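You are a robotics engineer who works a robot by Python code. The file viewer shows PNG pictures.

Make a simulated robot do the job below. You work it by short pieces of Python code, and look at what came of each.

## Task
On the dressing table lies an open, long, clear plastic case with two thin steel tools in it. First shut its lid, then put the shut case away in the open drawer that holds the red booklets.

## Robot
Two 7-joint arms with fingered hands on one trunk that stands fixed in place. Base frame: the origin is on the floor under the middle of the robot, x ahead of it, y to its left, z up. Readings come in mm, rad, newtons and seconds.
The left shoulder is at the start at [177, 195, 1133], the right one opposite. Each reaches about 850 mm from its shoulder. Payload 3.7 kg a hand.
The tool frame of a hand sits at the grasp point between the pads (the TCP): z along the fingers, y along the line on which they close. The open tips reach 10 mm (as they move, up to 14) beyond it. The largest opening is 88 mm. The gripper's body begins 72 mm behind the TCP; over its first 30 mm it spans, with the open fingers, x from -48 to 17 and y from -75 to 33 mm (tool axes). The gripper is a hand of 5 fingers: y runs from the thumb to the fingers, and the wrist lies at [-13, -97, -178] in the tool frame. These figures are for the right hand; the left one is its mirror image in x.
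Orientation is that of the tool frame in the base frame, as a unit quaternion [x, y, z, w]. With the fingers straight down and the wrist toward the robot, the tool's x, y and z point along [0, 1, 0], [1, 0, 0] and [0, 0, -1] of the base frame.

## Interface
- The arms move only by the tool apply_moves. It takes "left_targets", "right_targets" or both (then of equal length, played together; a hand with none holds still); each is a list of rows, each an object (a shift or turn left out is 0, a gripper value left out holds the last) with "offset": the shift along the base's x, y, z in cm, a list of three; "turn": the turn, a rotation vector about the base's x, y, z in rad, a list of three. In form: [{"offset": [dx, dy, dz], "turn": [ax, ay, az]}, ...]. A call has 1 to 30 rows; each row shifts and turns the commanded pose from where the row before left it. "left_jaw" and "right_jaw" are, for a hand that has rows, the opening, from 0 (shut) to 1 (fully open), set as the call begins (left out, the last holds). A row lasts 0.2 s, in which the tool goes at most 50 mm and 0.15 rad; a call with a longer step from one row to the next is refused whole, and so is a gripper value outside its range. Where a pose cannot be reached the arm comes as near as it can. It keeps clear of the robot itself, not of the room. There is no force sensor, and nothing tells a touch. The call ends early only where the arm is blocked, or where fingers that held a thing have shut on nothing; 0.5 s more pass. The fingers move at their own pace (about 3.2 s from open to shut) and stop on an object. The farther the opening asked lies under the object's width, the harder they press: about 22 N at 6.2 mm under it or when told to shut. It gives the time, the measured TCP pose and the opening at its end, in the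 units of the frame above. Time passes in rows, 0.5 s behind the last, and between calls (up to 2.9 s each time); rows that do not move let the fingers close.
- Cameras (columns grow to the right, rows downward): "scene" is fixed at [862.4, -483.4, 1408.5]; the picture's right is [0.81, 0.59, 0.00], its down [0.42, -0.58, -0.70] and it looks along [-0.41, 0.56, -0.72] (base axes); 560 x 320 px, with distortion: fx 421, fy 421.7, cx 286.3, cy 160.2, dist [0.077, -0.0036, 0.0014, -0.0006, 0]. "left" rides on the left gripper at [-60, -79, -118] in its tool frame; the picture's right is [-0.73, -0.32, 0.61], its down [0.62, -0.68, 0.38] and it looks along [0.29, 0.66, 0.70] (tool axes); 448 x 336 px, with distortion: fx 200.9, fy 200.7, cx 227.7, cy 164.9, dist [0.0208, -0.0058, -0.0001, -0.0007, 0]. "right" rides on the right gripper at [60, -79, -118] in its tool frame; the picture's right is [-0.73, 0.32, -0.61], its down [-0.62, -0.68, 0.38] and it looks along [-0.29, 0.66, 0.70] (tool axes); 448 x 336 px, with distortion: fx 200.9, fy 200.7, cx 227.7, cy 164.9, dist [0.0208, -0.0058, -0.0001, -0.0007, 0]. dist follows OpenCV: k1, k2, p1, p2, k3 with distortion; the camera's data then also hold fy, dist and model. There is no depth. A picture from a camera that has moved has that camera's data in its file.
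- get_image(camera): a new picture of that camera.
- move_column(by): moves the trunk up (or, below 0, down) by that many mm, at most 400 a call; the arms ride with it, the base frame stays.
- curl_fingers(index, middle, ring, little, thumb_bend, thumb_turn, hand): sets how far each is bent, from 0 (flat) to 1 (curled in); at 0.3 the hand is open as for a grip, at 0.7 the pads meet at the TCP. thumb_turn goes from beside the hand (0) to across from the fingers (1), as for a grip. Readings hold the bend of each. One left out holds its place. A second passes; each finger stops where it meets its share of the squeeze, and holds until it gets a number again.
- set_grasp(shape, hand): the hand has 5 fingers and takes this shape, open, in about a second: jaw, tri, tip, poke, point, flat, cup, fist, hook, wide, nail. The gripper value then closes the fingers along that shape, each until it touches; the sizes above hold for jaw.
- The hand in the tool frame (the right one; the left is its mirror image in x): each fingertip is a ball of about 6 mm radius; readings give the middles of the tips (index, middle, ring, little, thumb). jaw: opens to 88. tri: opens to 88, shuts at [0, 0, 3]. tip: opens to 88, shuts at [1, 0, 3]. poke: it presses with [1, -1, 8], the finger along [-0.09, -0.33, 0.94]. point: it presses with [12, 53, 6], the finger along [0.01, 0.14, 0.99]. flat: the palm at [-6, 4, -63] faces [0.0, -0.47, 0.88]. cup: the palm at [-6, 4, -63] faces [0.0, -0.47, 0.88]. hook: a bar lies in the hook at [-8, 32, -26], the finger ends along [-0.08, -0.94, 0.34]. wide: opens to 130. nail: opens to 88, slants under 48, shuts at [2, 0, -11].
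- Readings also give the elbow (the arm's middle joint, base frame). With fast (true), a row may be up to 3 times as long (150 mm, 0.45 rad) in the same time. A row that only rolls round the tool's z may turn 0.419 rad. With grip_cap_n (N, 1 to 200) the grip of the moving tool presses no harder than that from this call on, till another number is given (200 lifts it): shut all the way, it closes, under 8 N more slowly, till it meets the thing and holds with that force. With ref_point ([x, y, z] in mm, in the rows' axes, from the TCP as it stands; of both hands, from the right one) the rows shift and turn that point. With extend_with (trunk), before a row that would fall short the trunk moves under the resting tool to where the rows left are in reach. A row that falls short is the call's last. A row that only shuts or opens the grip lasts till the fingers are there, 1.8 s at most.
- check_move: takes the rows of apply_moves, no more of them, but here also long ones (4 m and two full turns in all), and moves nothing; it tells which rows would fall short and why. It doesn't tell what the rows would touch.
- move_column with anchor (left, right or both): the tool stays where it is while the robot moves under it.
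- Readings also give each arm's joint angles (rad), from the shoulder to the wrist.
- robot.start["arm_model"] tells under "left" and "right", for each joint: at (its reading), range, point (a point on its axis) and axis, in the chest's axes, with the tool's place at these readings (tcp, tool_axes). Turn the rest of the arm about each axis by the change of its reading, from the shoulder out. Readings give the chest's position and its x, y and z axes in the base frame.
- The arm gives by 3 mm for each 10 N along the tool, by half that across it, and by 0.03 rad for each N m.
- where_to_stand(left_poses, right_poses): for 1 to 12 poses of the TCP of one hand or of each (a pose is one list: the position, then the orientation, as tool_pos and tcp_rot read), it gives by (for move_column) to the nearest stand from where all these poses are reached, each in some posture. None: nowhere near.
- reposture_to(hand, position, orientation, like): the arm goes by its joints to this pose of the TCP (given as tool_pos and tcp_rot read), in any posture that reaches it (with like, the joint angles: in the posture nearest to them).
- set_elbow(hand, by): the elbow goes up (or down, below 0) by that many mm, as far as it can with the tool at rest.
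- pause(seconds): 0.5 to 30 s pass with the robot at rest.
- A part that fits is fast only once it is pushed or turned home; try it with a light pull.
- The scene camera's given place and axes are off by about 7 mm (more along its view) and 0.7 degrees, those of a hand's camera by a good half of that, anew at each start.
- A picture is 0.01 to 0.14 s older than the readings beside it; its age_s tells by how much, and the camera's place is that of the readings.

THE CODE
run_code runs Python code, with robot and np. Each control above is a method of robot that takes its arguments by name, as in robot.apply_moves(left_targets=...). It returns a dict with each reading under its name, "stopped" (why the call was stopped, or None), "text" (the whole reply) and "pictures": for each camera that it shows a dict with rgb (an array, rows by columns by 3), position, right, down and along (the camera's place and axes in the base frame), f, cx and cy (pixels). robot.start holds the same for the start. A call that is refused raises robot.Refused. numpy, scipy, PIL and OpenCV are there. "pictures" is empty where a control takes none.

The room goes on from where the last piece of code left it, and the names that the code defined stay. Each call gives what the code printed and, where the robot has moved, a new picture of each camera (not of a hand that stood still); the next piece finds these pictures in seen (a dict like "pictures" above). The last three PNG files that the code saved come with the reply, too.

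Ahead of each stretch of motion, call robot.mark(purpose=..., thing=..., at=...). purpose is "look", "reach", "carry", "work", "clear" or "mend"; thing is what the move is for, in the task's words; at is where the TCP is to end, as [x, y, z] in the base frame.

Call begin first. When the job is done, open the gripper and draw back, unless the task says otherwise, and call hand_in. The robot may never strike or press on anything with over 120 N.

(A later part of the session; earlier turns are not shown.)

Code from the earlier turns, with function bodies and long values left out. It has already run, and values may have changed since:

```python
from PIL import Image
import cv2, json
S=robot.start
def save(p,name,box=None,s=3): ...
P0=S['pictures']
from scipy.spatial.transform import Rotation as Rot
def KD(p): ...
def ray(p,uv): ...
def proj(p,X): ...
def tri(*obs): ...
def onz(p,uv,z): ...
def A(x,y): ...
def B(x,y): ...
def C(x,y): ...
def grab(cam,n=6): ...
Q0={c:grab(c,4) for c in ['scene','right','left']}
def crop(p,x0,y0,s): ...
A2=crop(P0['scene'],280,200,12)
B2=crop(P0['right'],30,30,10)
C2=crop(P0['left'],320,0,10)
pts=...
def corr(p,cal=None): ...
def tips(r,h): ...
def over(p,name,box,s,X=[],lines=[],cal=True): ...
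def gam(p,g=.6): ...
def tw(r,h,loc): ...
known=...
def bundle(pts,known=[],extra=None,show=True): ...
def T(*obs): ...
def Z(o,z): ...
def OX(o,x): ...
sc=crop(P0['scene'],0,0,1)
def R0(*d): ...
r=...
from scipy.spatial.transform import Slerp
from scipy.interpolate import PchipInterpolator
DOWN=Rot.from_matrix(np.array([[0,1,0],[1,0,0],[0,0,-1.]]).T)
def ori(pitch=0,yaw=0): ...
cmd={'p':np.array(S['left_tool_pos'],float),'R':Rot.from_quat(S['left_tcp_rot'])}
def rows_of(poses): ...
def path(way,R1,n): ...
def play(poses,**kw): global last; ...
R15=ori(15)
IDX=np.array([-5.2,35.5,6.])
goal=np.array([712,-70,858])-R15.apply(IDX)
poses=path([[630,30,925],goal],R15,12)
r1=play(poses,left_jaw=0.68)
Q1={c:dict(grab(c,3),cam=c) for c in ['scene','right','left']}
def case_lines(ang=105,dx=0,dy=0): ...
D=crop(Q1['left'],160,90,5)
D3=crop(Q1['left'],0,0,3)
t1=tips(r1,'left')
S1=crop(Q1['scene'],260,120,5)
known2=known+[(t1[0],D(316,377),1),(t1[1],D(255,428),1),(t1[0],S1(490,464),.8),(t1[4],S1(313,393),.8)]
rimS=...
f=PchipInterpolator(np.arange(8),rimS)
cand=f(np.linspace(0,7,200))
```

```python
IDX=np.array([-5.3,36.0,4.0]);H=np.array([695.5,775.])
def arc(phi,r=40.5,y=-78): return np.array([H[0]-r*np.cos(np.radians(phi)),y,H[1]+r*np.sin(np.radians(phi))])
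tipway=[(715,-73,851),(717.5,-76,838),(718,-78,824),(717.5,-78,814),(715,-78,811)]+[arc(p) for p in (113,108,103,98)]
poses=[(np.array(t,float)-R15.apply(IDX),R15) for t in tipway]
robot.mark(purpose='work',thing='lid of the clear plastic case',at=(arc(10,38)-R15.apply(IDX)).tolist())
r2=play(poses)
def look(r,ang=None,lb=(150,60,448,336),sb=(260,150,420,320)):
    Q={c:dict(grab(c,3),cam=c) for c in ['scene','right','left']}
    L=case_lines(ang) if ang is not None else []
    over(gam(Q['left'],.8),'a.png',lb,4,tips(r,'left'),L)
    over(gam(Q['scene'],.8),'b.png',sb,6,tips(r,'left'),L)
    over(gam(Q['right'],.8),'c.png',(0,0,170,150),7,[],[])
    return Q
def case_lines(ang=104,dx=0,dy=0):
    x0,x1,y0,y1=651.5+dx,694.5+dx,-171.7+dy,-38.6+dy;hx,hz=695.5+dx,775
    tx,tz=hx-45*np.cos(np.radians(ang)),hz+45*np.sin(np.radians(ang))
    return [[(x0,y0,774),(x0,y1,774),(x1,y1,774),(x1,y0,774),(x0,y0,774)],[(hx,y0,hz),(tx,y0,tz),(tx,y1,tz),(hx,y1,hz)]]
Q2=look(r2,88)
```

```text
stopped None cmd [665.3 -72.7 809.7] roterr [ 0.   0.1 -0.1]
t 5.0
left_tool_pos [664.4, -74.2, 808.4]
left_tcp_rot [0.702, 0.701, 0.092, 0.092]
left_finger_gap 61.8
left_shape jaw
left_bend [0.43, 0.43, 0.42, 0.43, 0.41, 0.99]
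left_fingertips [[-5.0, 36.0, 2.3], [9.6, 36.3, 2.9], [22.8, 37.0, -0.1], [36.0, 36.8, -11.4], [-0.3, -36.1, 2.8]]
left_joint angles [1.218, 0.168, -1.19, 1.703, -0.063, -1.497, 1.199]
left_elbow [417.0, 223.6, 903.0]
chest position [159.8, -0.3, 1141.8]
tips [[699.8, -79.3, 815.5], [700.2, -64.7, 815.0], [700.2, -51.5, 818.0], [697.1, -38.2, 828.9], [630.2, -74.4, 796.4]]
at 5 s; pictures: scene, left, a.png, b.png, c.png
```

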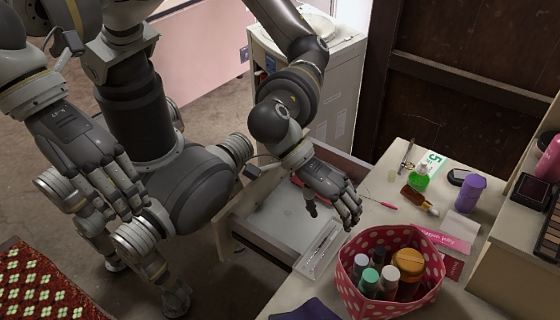

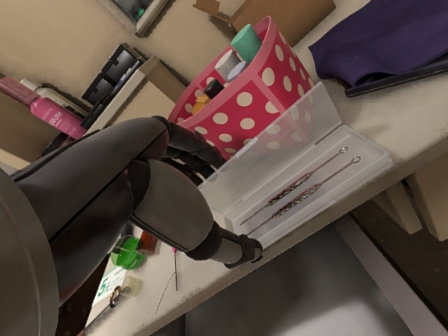

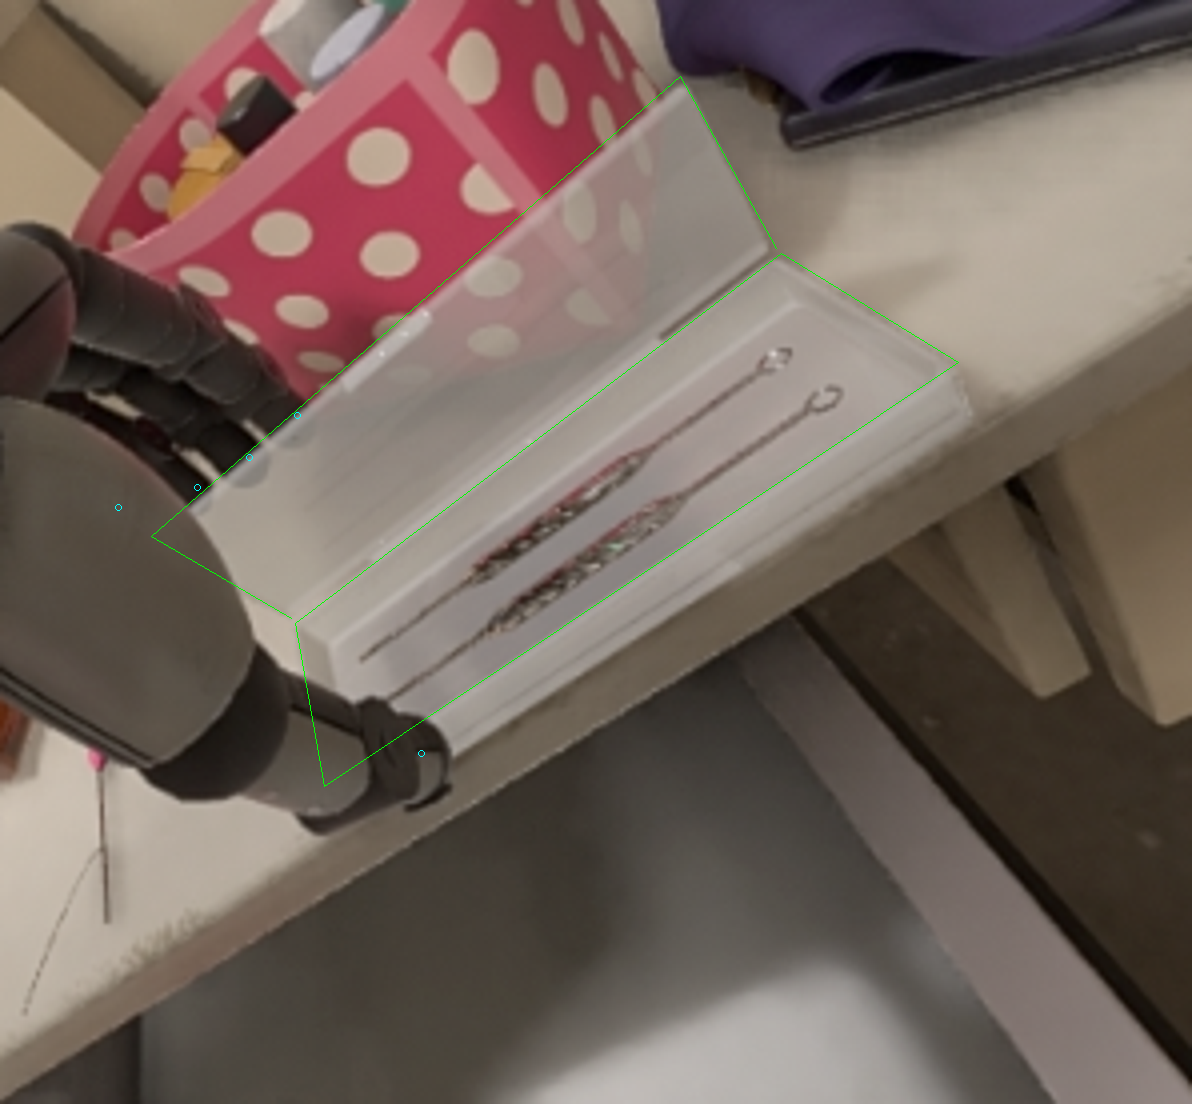

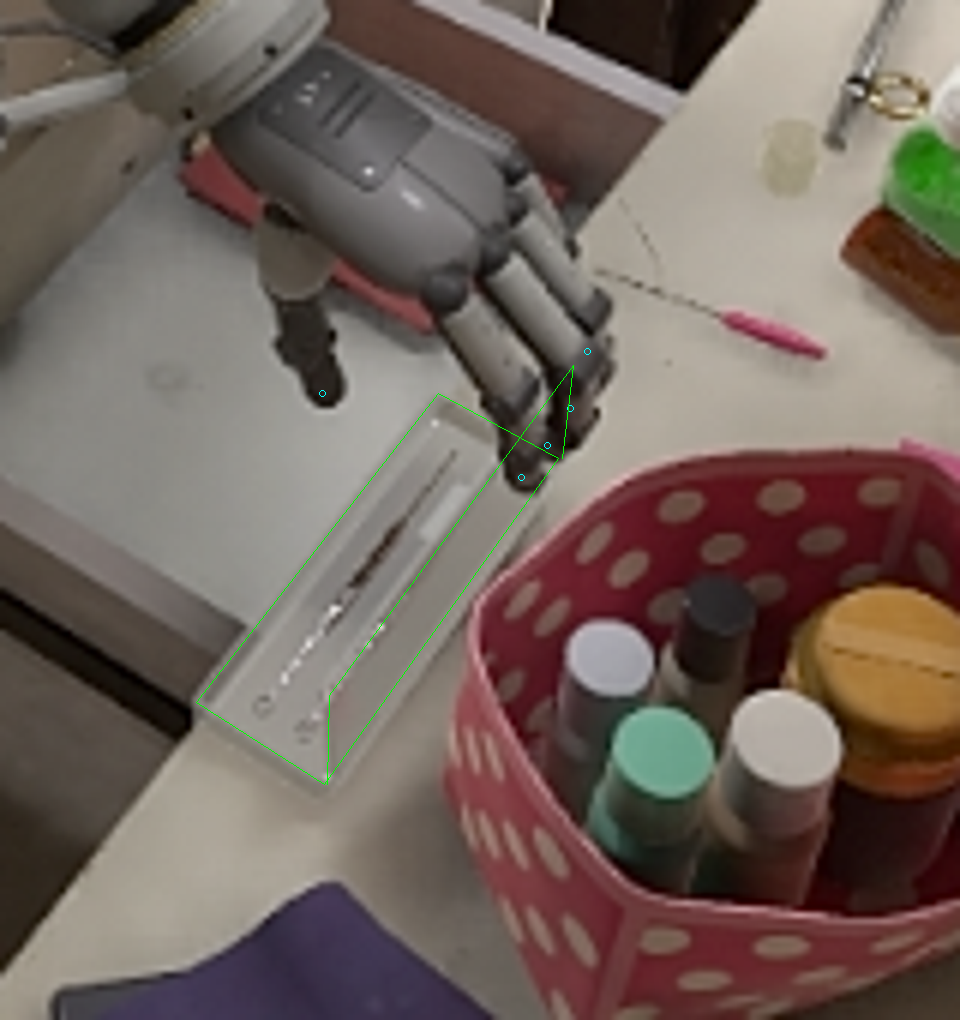

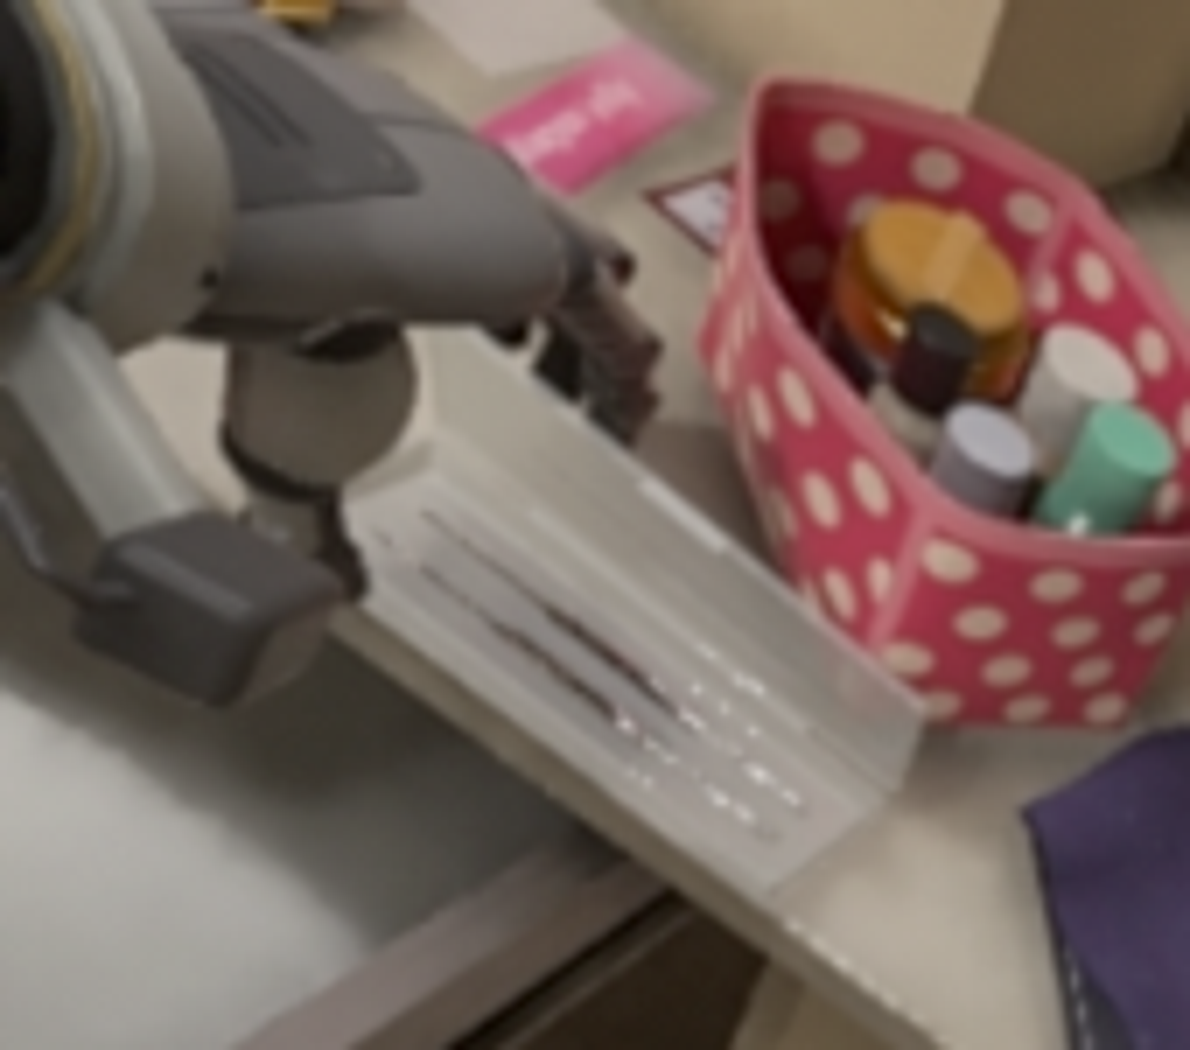

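```python
phis=[92,84,75,66,57,48,39,31,24,18,14,11.5]
poses=[(arc(p,r)-R15.apply(IDX),R15) for p,r in zip(phis,np.linspace(40.2,38,len(phis)))]
r3=play(poses)
Q3=look(r3,0,lb=(150,20,400,270))
```

```text
stopped None cmd [622.5 -72.7 777.1] roterr [ 0.  -0.1 -0.2]
t 7.7
left_tool_pos [622.4, -72.7, 778.1]
left_tcp_rot [0.702, 0.7, 0.093, 0.093]
left_finger_gap 61.8
left_shape jaw
left_bend [0.43, 0.43, 0.42, 0.43, 0.41, 0.99]
left_fingertips [[-5.0, 36.0, 2.3], [9.6, 36.3, 2.9], [22.8, 37.0, -0.1], [36.0, 36.8, -11.4], [-0.3, -36.1, 2.8]]
left_joint angles [1.131, 0.199, -1.26, 1.78, -0.152, -1.524, 1.269]
left_elbow [394.6, 233.4, 882.1]
chest position [159.1, -0.3, 1142.2]
tips [[657.7, -77.8, 785.3], [658.2, -63.2, 784.8], [658.2, -50.0, 787.9], [655.1, -36.8, 798.7], [588.3, -72.9, 766.0]]
at 9 s; pictures: scene, left, a.png, b.png, c.png
```

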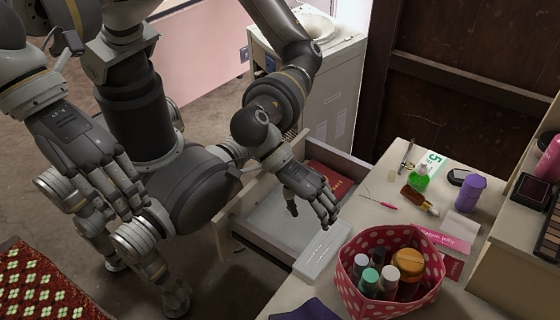

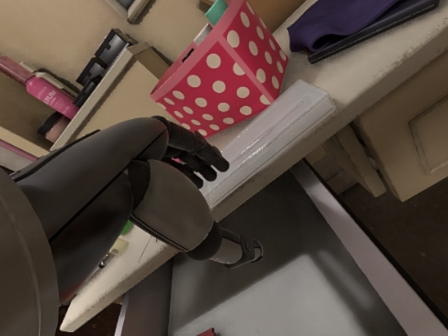

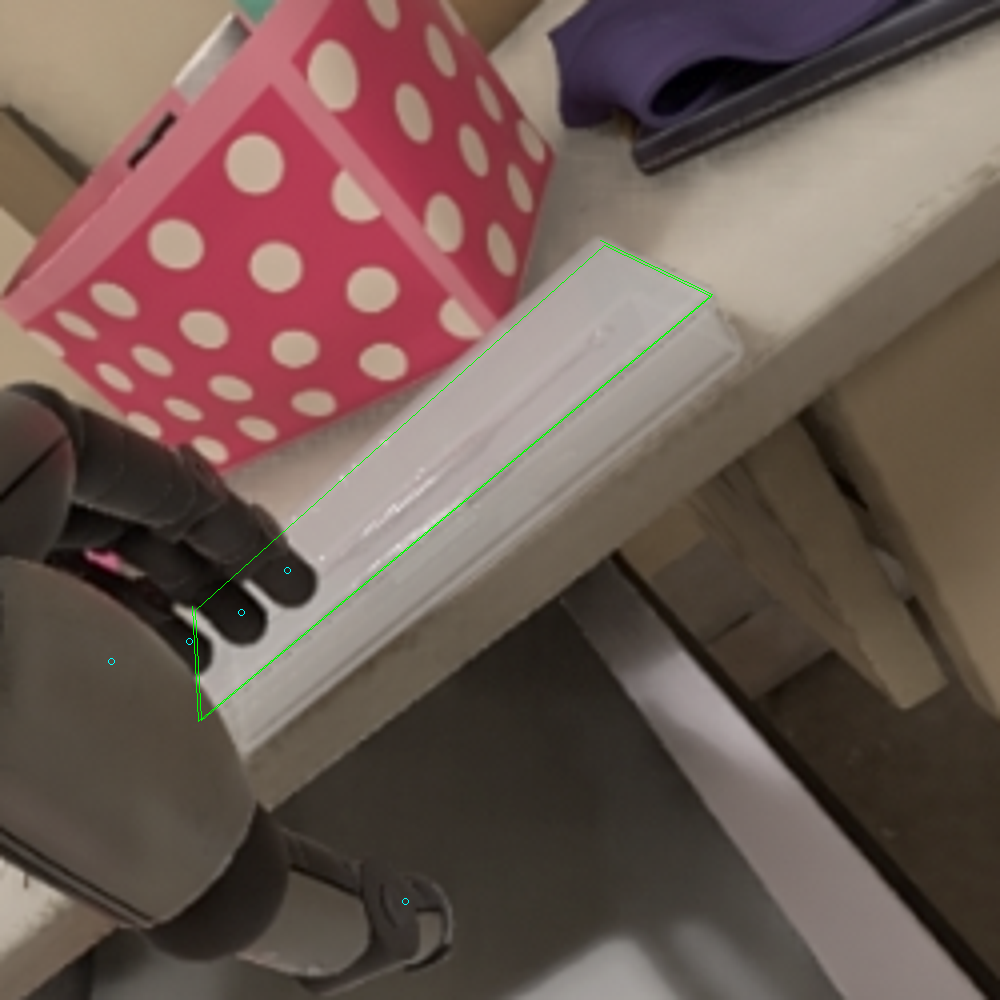

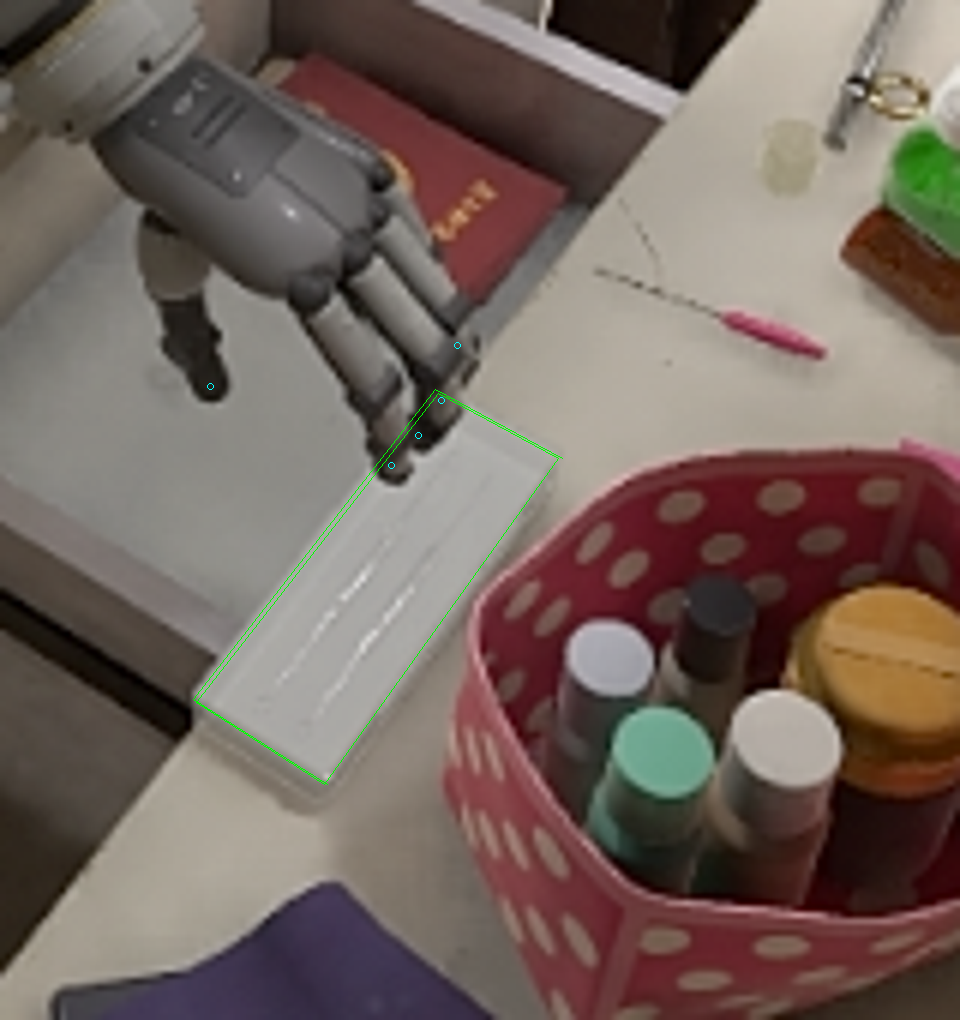

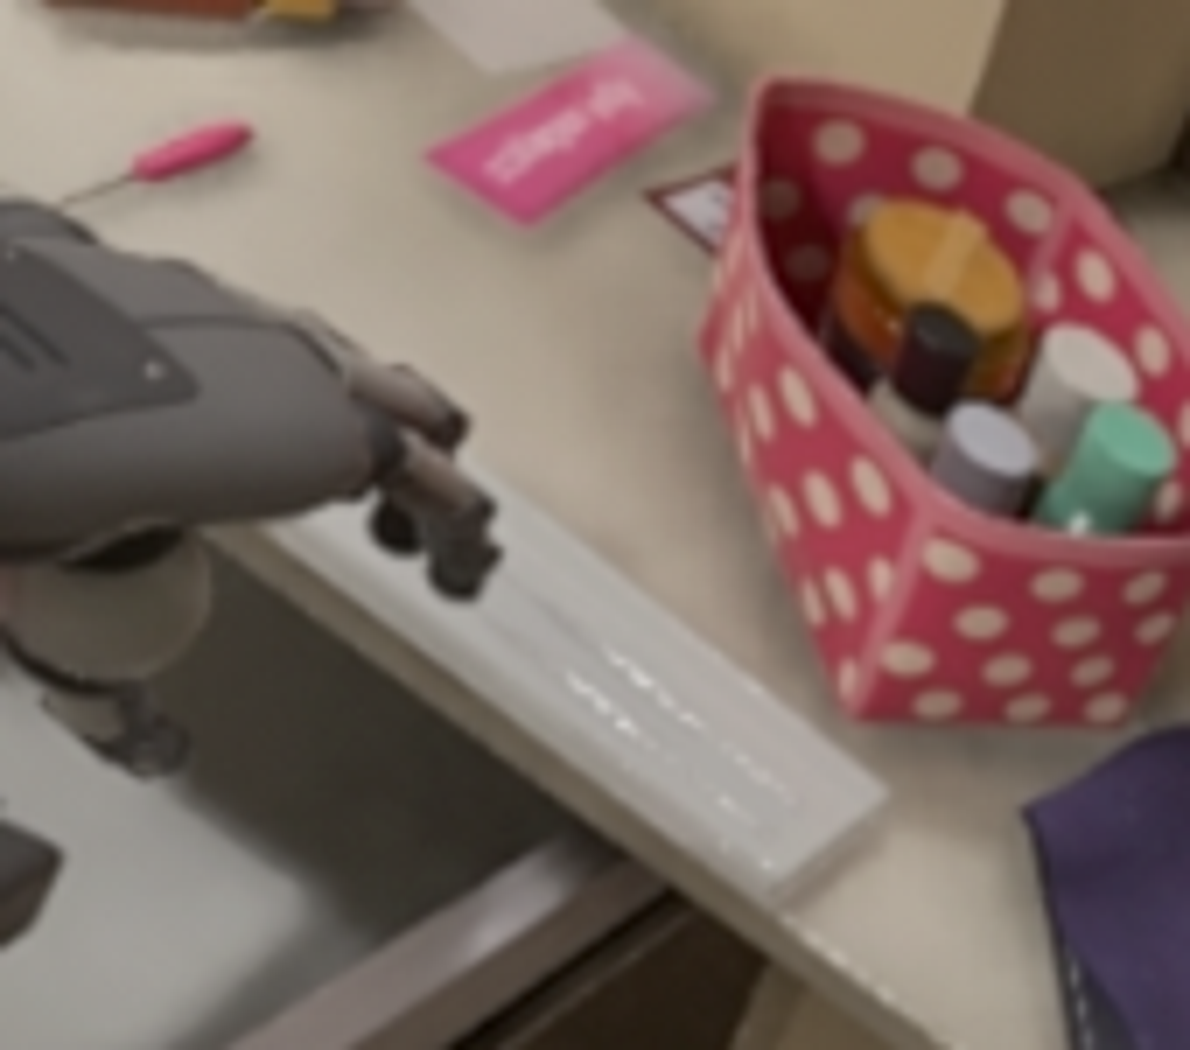

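```python
def rect(p,O,U,V,w,h,s=8):
    u,v=np.meshgrid((np.arange(int(w*s))+.5)/s,(np.arange(int(h*s))+.5)/s)
    X=np.array(O,float)+u.reshape(-1,1)*np.array(U)+v.reshape(-1,1)*np.array(V)
    m=proj(corr(p),X).reshape(u.shape+(2,)).astype(np.float32)
    return cv2.remap(p['rgb'],m[...,0],m[...,1],cv2.INTER_CUBIC)
def stretch(a,lo=70,hi=190): return np.clip((a.astype(float)-lo)*255/(hi-lo),0,255).astype(np.uint8)
front=lambda p: stretch(rect(p,(651,-30,790),(0,-1,0),(0,0,-1),155,38))
p0=cmd['p'].copy()
robot.mark(purpose='work',thing='lid of the clear plastic case',at=(p0+[0,0,-5.5]).tolist())
r4=play([(p0+[0,0,-d],R15) for d in (2,4,5.5)])
Q4=look(r4,None,lb=(150,20,400,270))
Image.fromarray(np.vstack([front(Q2['left']),front(Q3['left']),front(Q4['left'])])).save('c.png')
```

```text
stopped None cmd [622.5 -72.7 771.6] roterr [ 0.2 -0.8  0.1]
t 9.7
left_tool_pos [620.7, -73.3, 777.2]
left_tcp_rot [0.7, 0.701, 0.099, 0.096]
left_finger_gap 62.0
left_shape jaw
left_bend [0.43, 0.42, 0.42, 0.43, 0.41, 0.99]
left_fingertips [[-5.0, 36.0, 2.3], [9.5, 36.9, 2.8], [22.8, 37.0, -0.1], [36.0, 36.8, -11.4], [-0.3, -36.1, 2.8]]
left_joint angles [1.126, 0.197, -1.265, 1.775, -0.169, -1.518, 1.276]
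left_elbow [392.6, 231.9, 882.2]
chest position [157.3, -0.5, 1142.4]
tips [[656.0, -78.3, 784.8], [656.9, -63.8, 784.6], [656.2, -50.5, 787.5], [652.9, -37.3, 798.4], [586.7, -73.6, 764.6]]
at 10 s; pictures: scene, a.png, b.png, c.png
```

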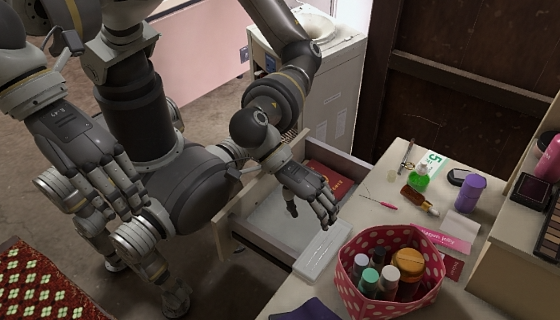

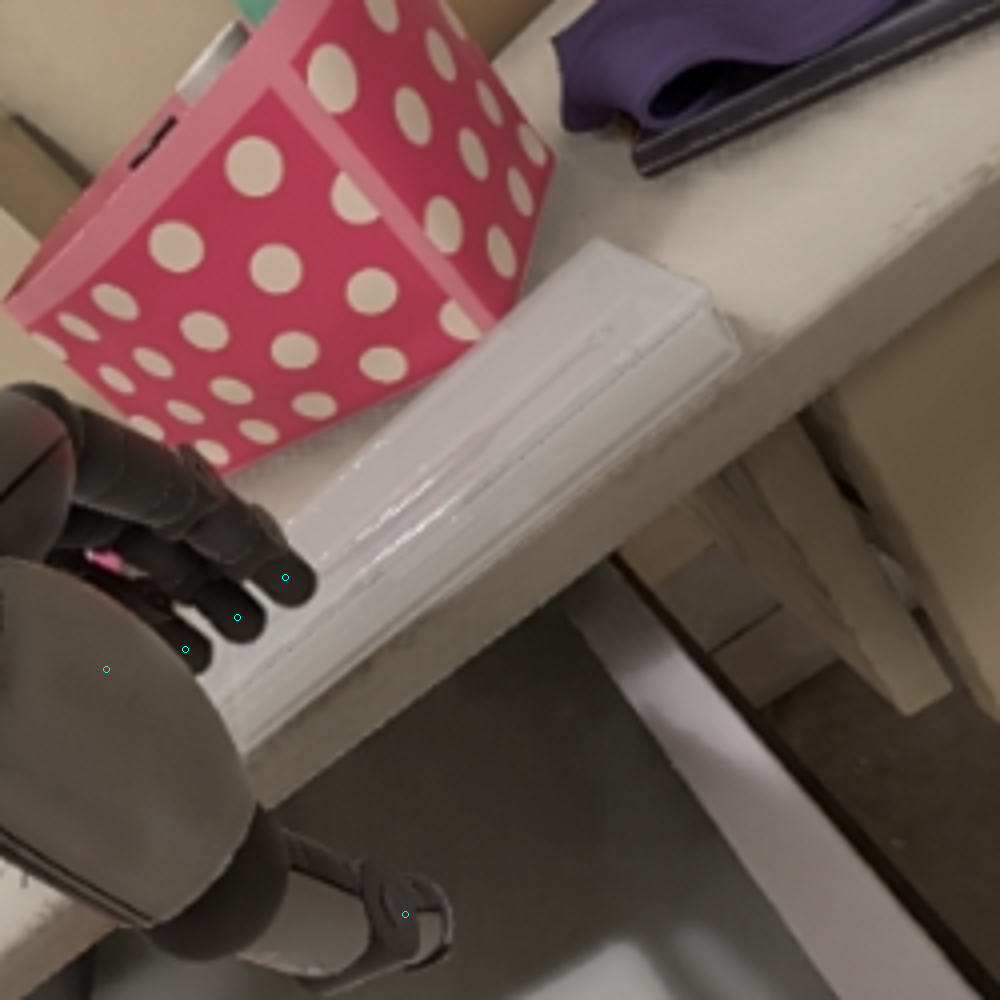

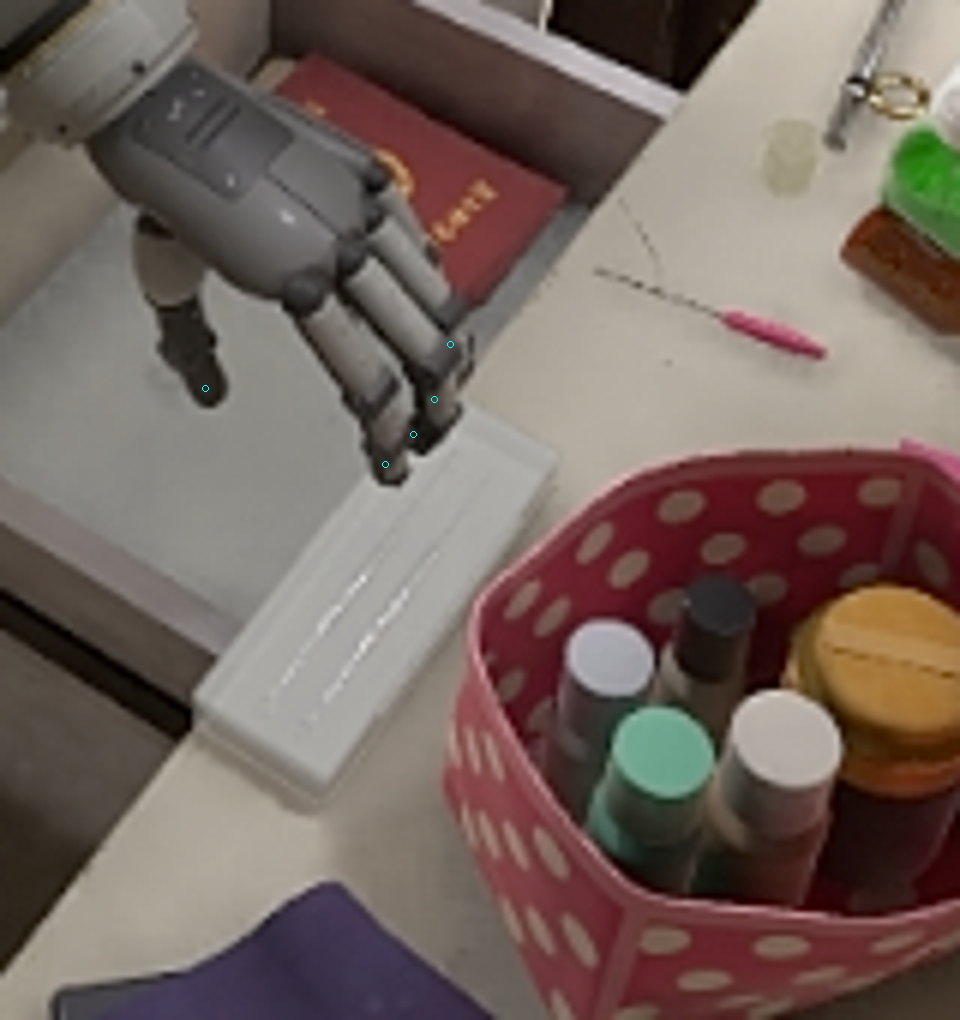

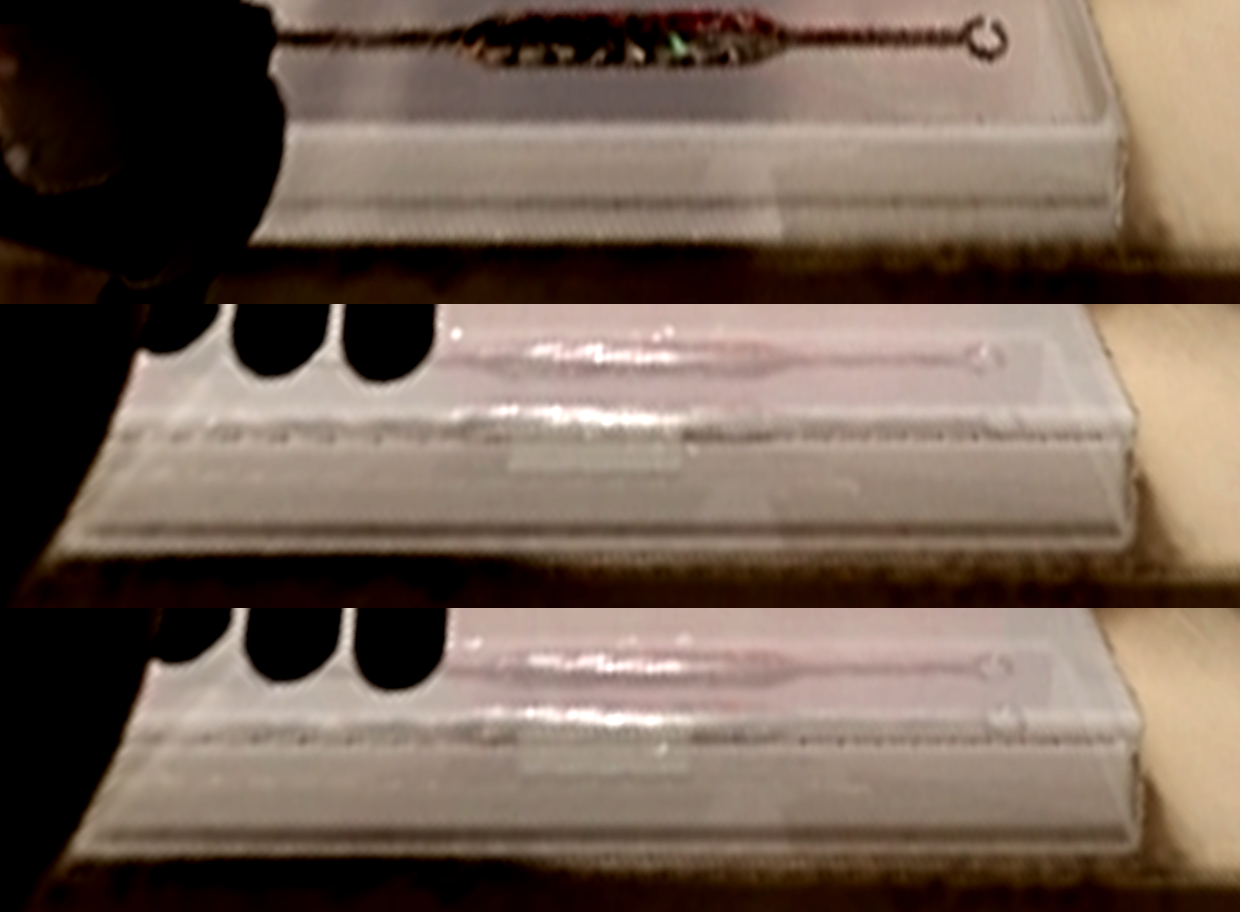

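```python
gp=np.array([673,-84,773.])
way=[((622.5,-72.7,779),15),((625,-73.3,788),14),((635,-75.5,793),11.5),((649,-79,796),8),((662,-82,796),4.5),((670,-83.5,793),1.5),((673,-84,786),0),((673,-84,779),0),((673,-84,775),0),(gp,0)]
robot.mark(purpose='reach',thing='shut clear plastic case',at=gp.tolist())
r5=play([(np.array(p,float),ori(a)) for p,a in way])
Q5=look(r5,0,lb=(150,60,448,336))
```

```text
stopped None cmd [673. -84. 773.] roterr [-0.2 -0.3  0.2]
t 12.8
left_tool_pos [672.7, -84.3, 771.4]
left_tcp_rot [0.706, 0.708, 0.001, 0.003]
left_finger_gap 61.6
left_shape jaw
left_bend [0.43, 0.43, 0.42, 0.43, 0.41, 0.99]
left_fingertips [[-5.0, 36.0, 2.3], [8.7, 35.8, 2.3], [22.8, 37.0, -0.1], [36.0, 36.8, -11.4], [-0.3, -36.1, 2.8]]
left_joint angles [1.237, 0.079, -1.11, 1.484, 0.164, -1.477, 1.093]
left_elbow [426.1, 195.3, 910.0]
chest position [157.5, -0.3, 1141.6]
tips [[708.7, -89.2, 769.3], [708.5, -75.5, 769.3], [709.6, -61.4, 771.6], [709.3, -48.2, 782.9], [636.6, -84.7, 768.4]]
at 13 s; pictures: scene, left, a.png, b.png, c.png
```

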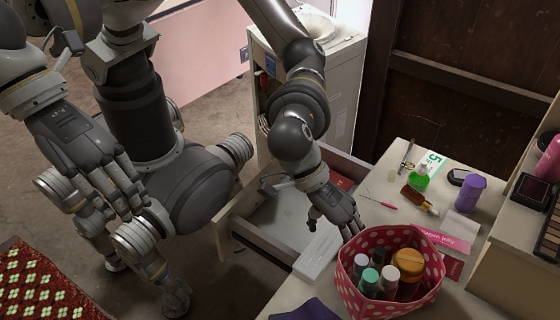

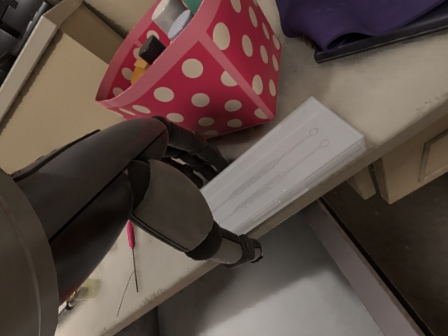

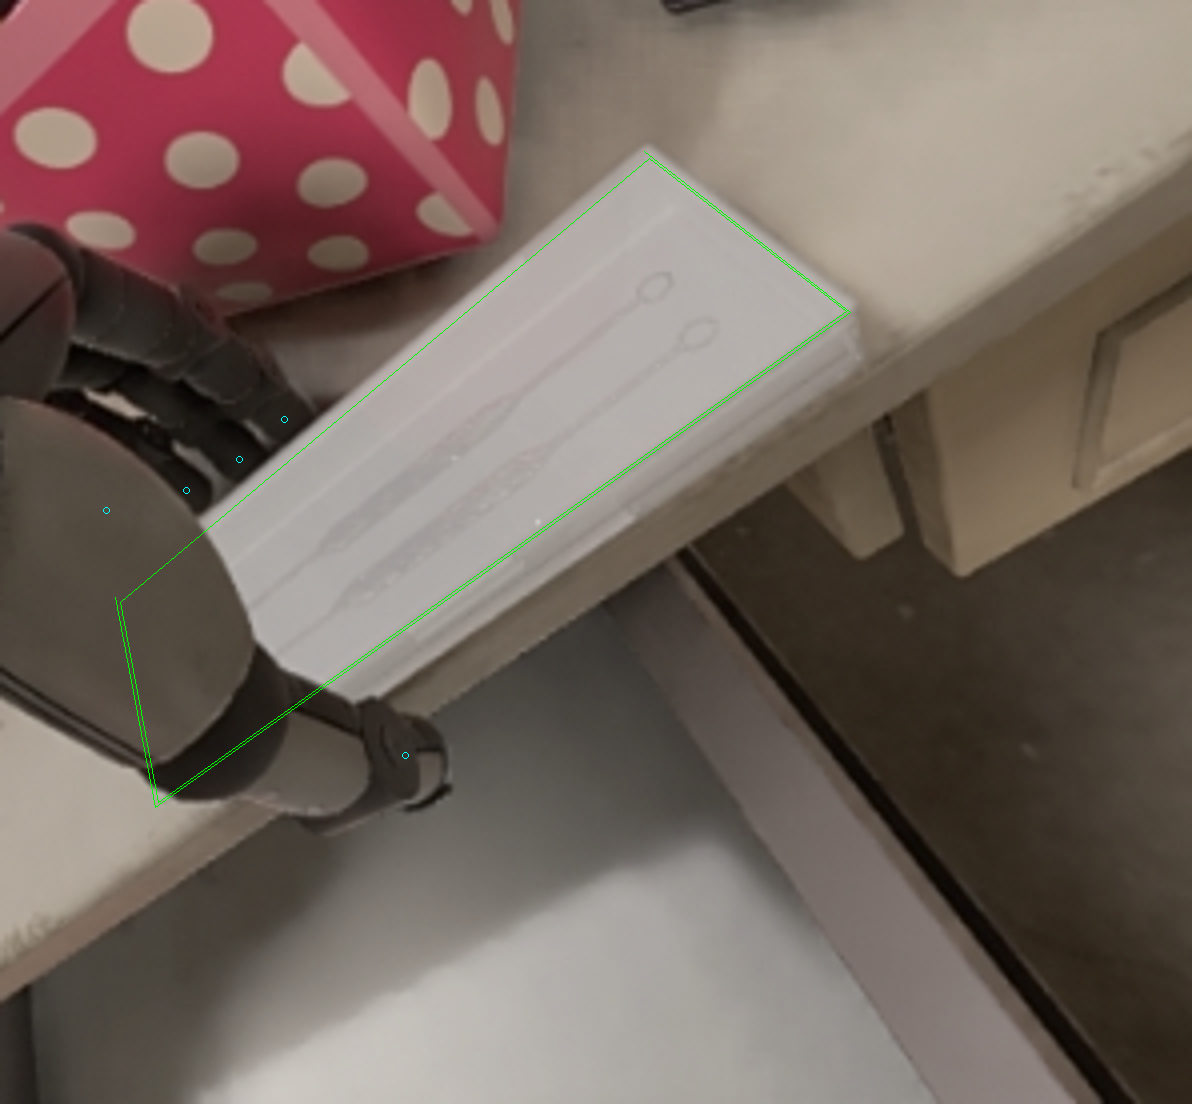

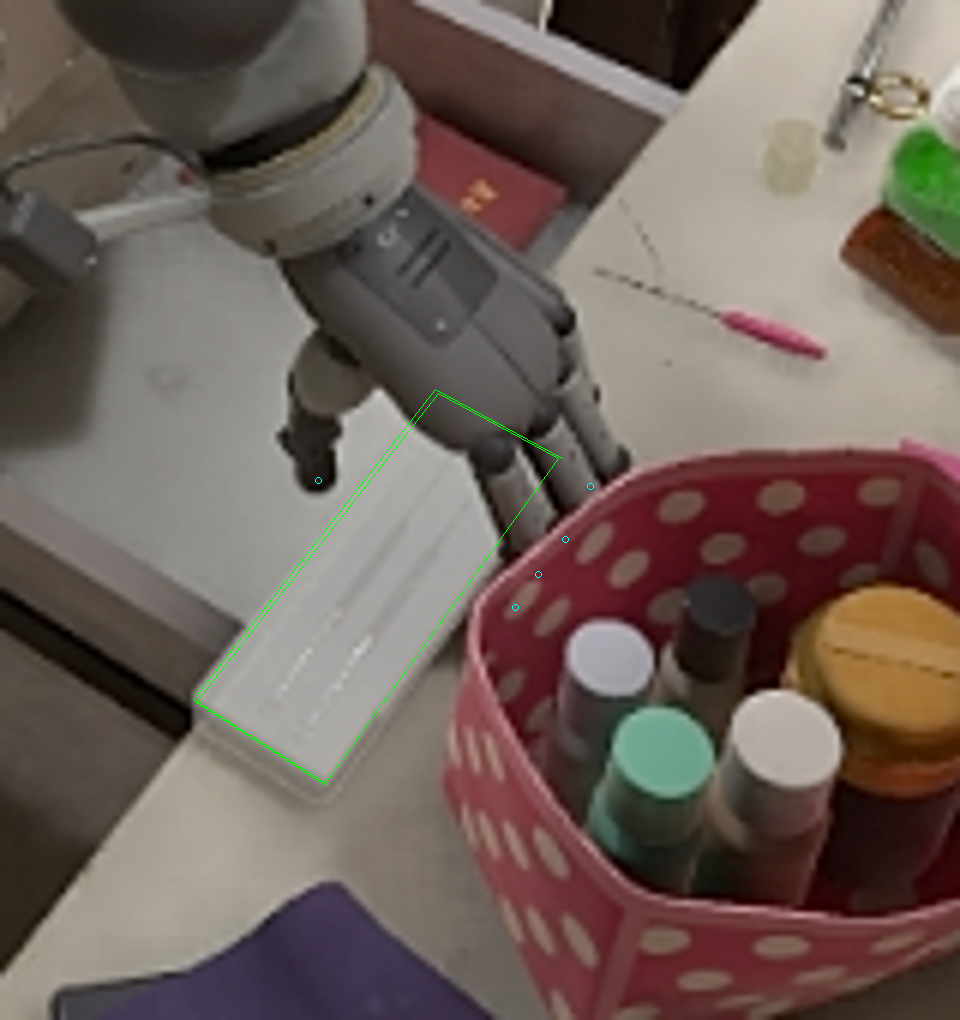

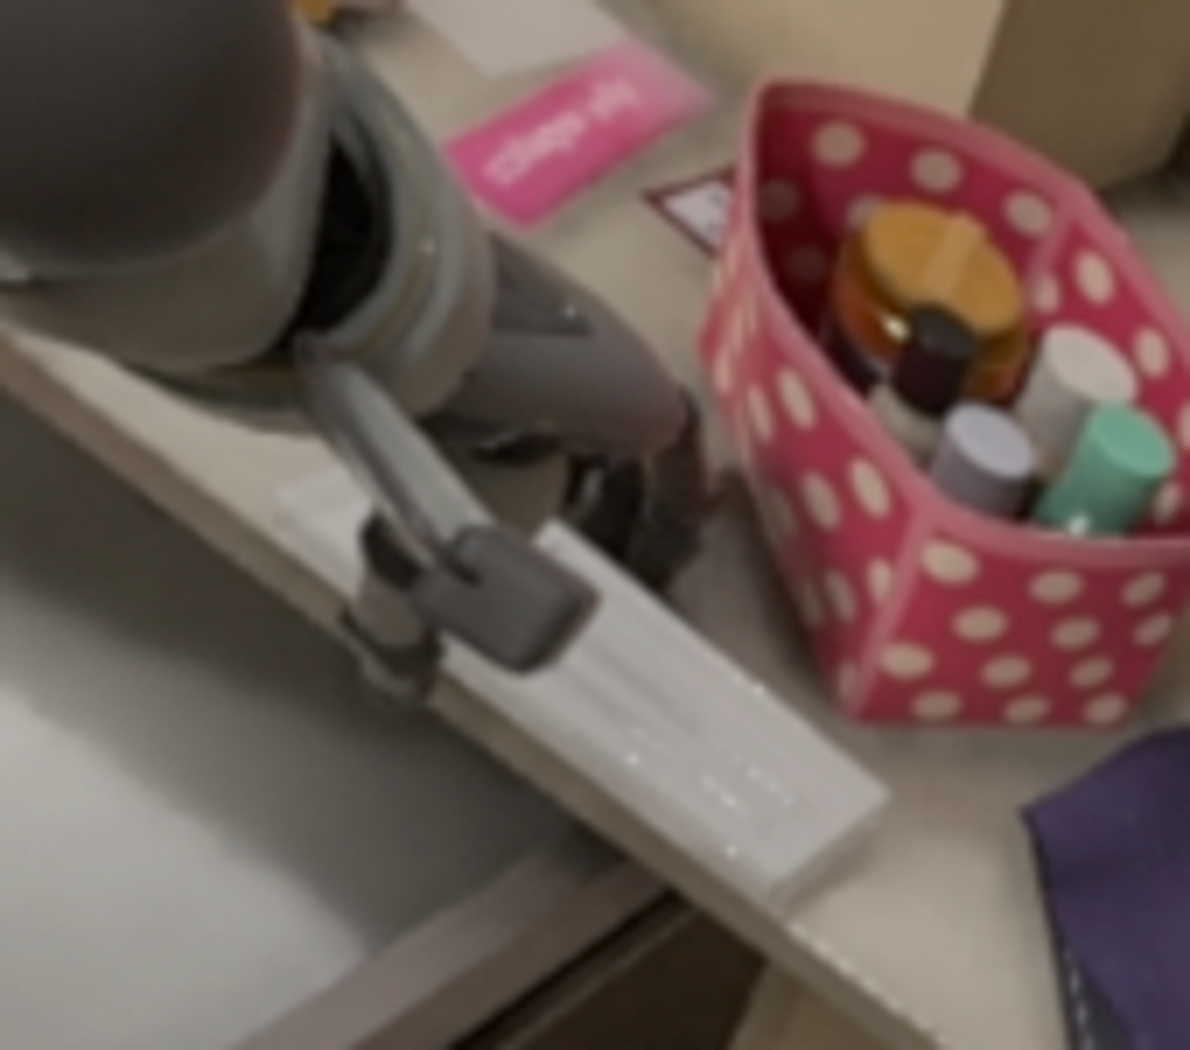

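```python
gp2=gp+[0,0,1.0]
robot.mark(purpose='reach',thing='shut clear plastic case',at=gp2.tolist())
r6=play([(gp2,ori(0))]*4,left_jaw=0.42,grip_cap_n=12)
Q6=look(r6,0,lb=(150,60,448,336))
```

```text
stopped None cmd [673. -84. 774.] roterr [-0.2 -0.2  0.2]
t 14.1
left_tool_pos [671.8, -84.8, 773.5]
left_tcp_rot [0.706, 0.708, 0.0, 0.003]
left_finger_gap 41.1
left_shape jaw
left_bend [0.51, 0.52, 0.53, 0.55, 0.52, 1.0]
left_fingertips [[-4.9, 25.9, 2.8], [8.6, 26.2, 2.9], [22.6, 25.3, 0.1], [36.1, 23.5, -10.0], [-0.6, -28.6, 1.4]]
left_joint angles [1.239, 0.079, -1.11, 1.485, 0.166, -1.48, 1.093]
left_elbow [427.8, 195.7, 908.7]
chest position [157.6, -0.3, 1141.6]
tips [[697.7, -89.6, 770.8], [698.0, -76.1, 770.7], [697.0, -62.1, 773.4], [695.2, -48.6, 783.4], [643.2, -85.5, 772.0]]
at 14 s; pictures: scene, left, a.png, b.png, c.png
```

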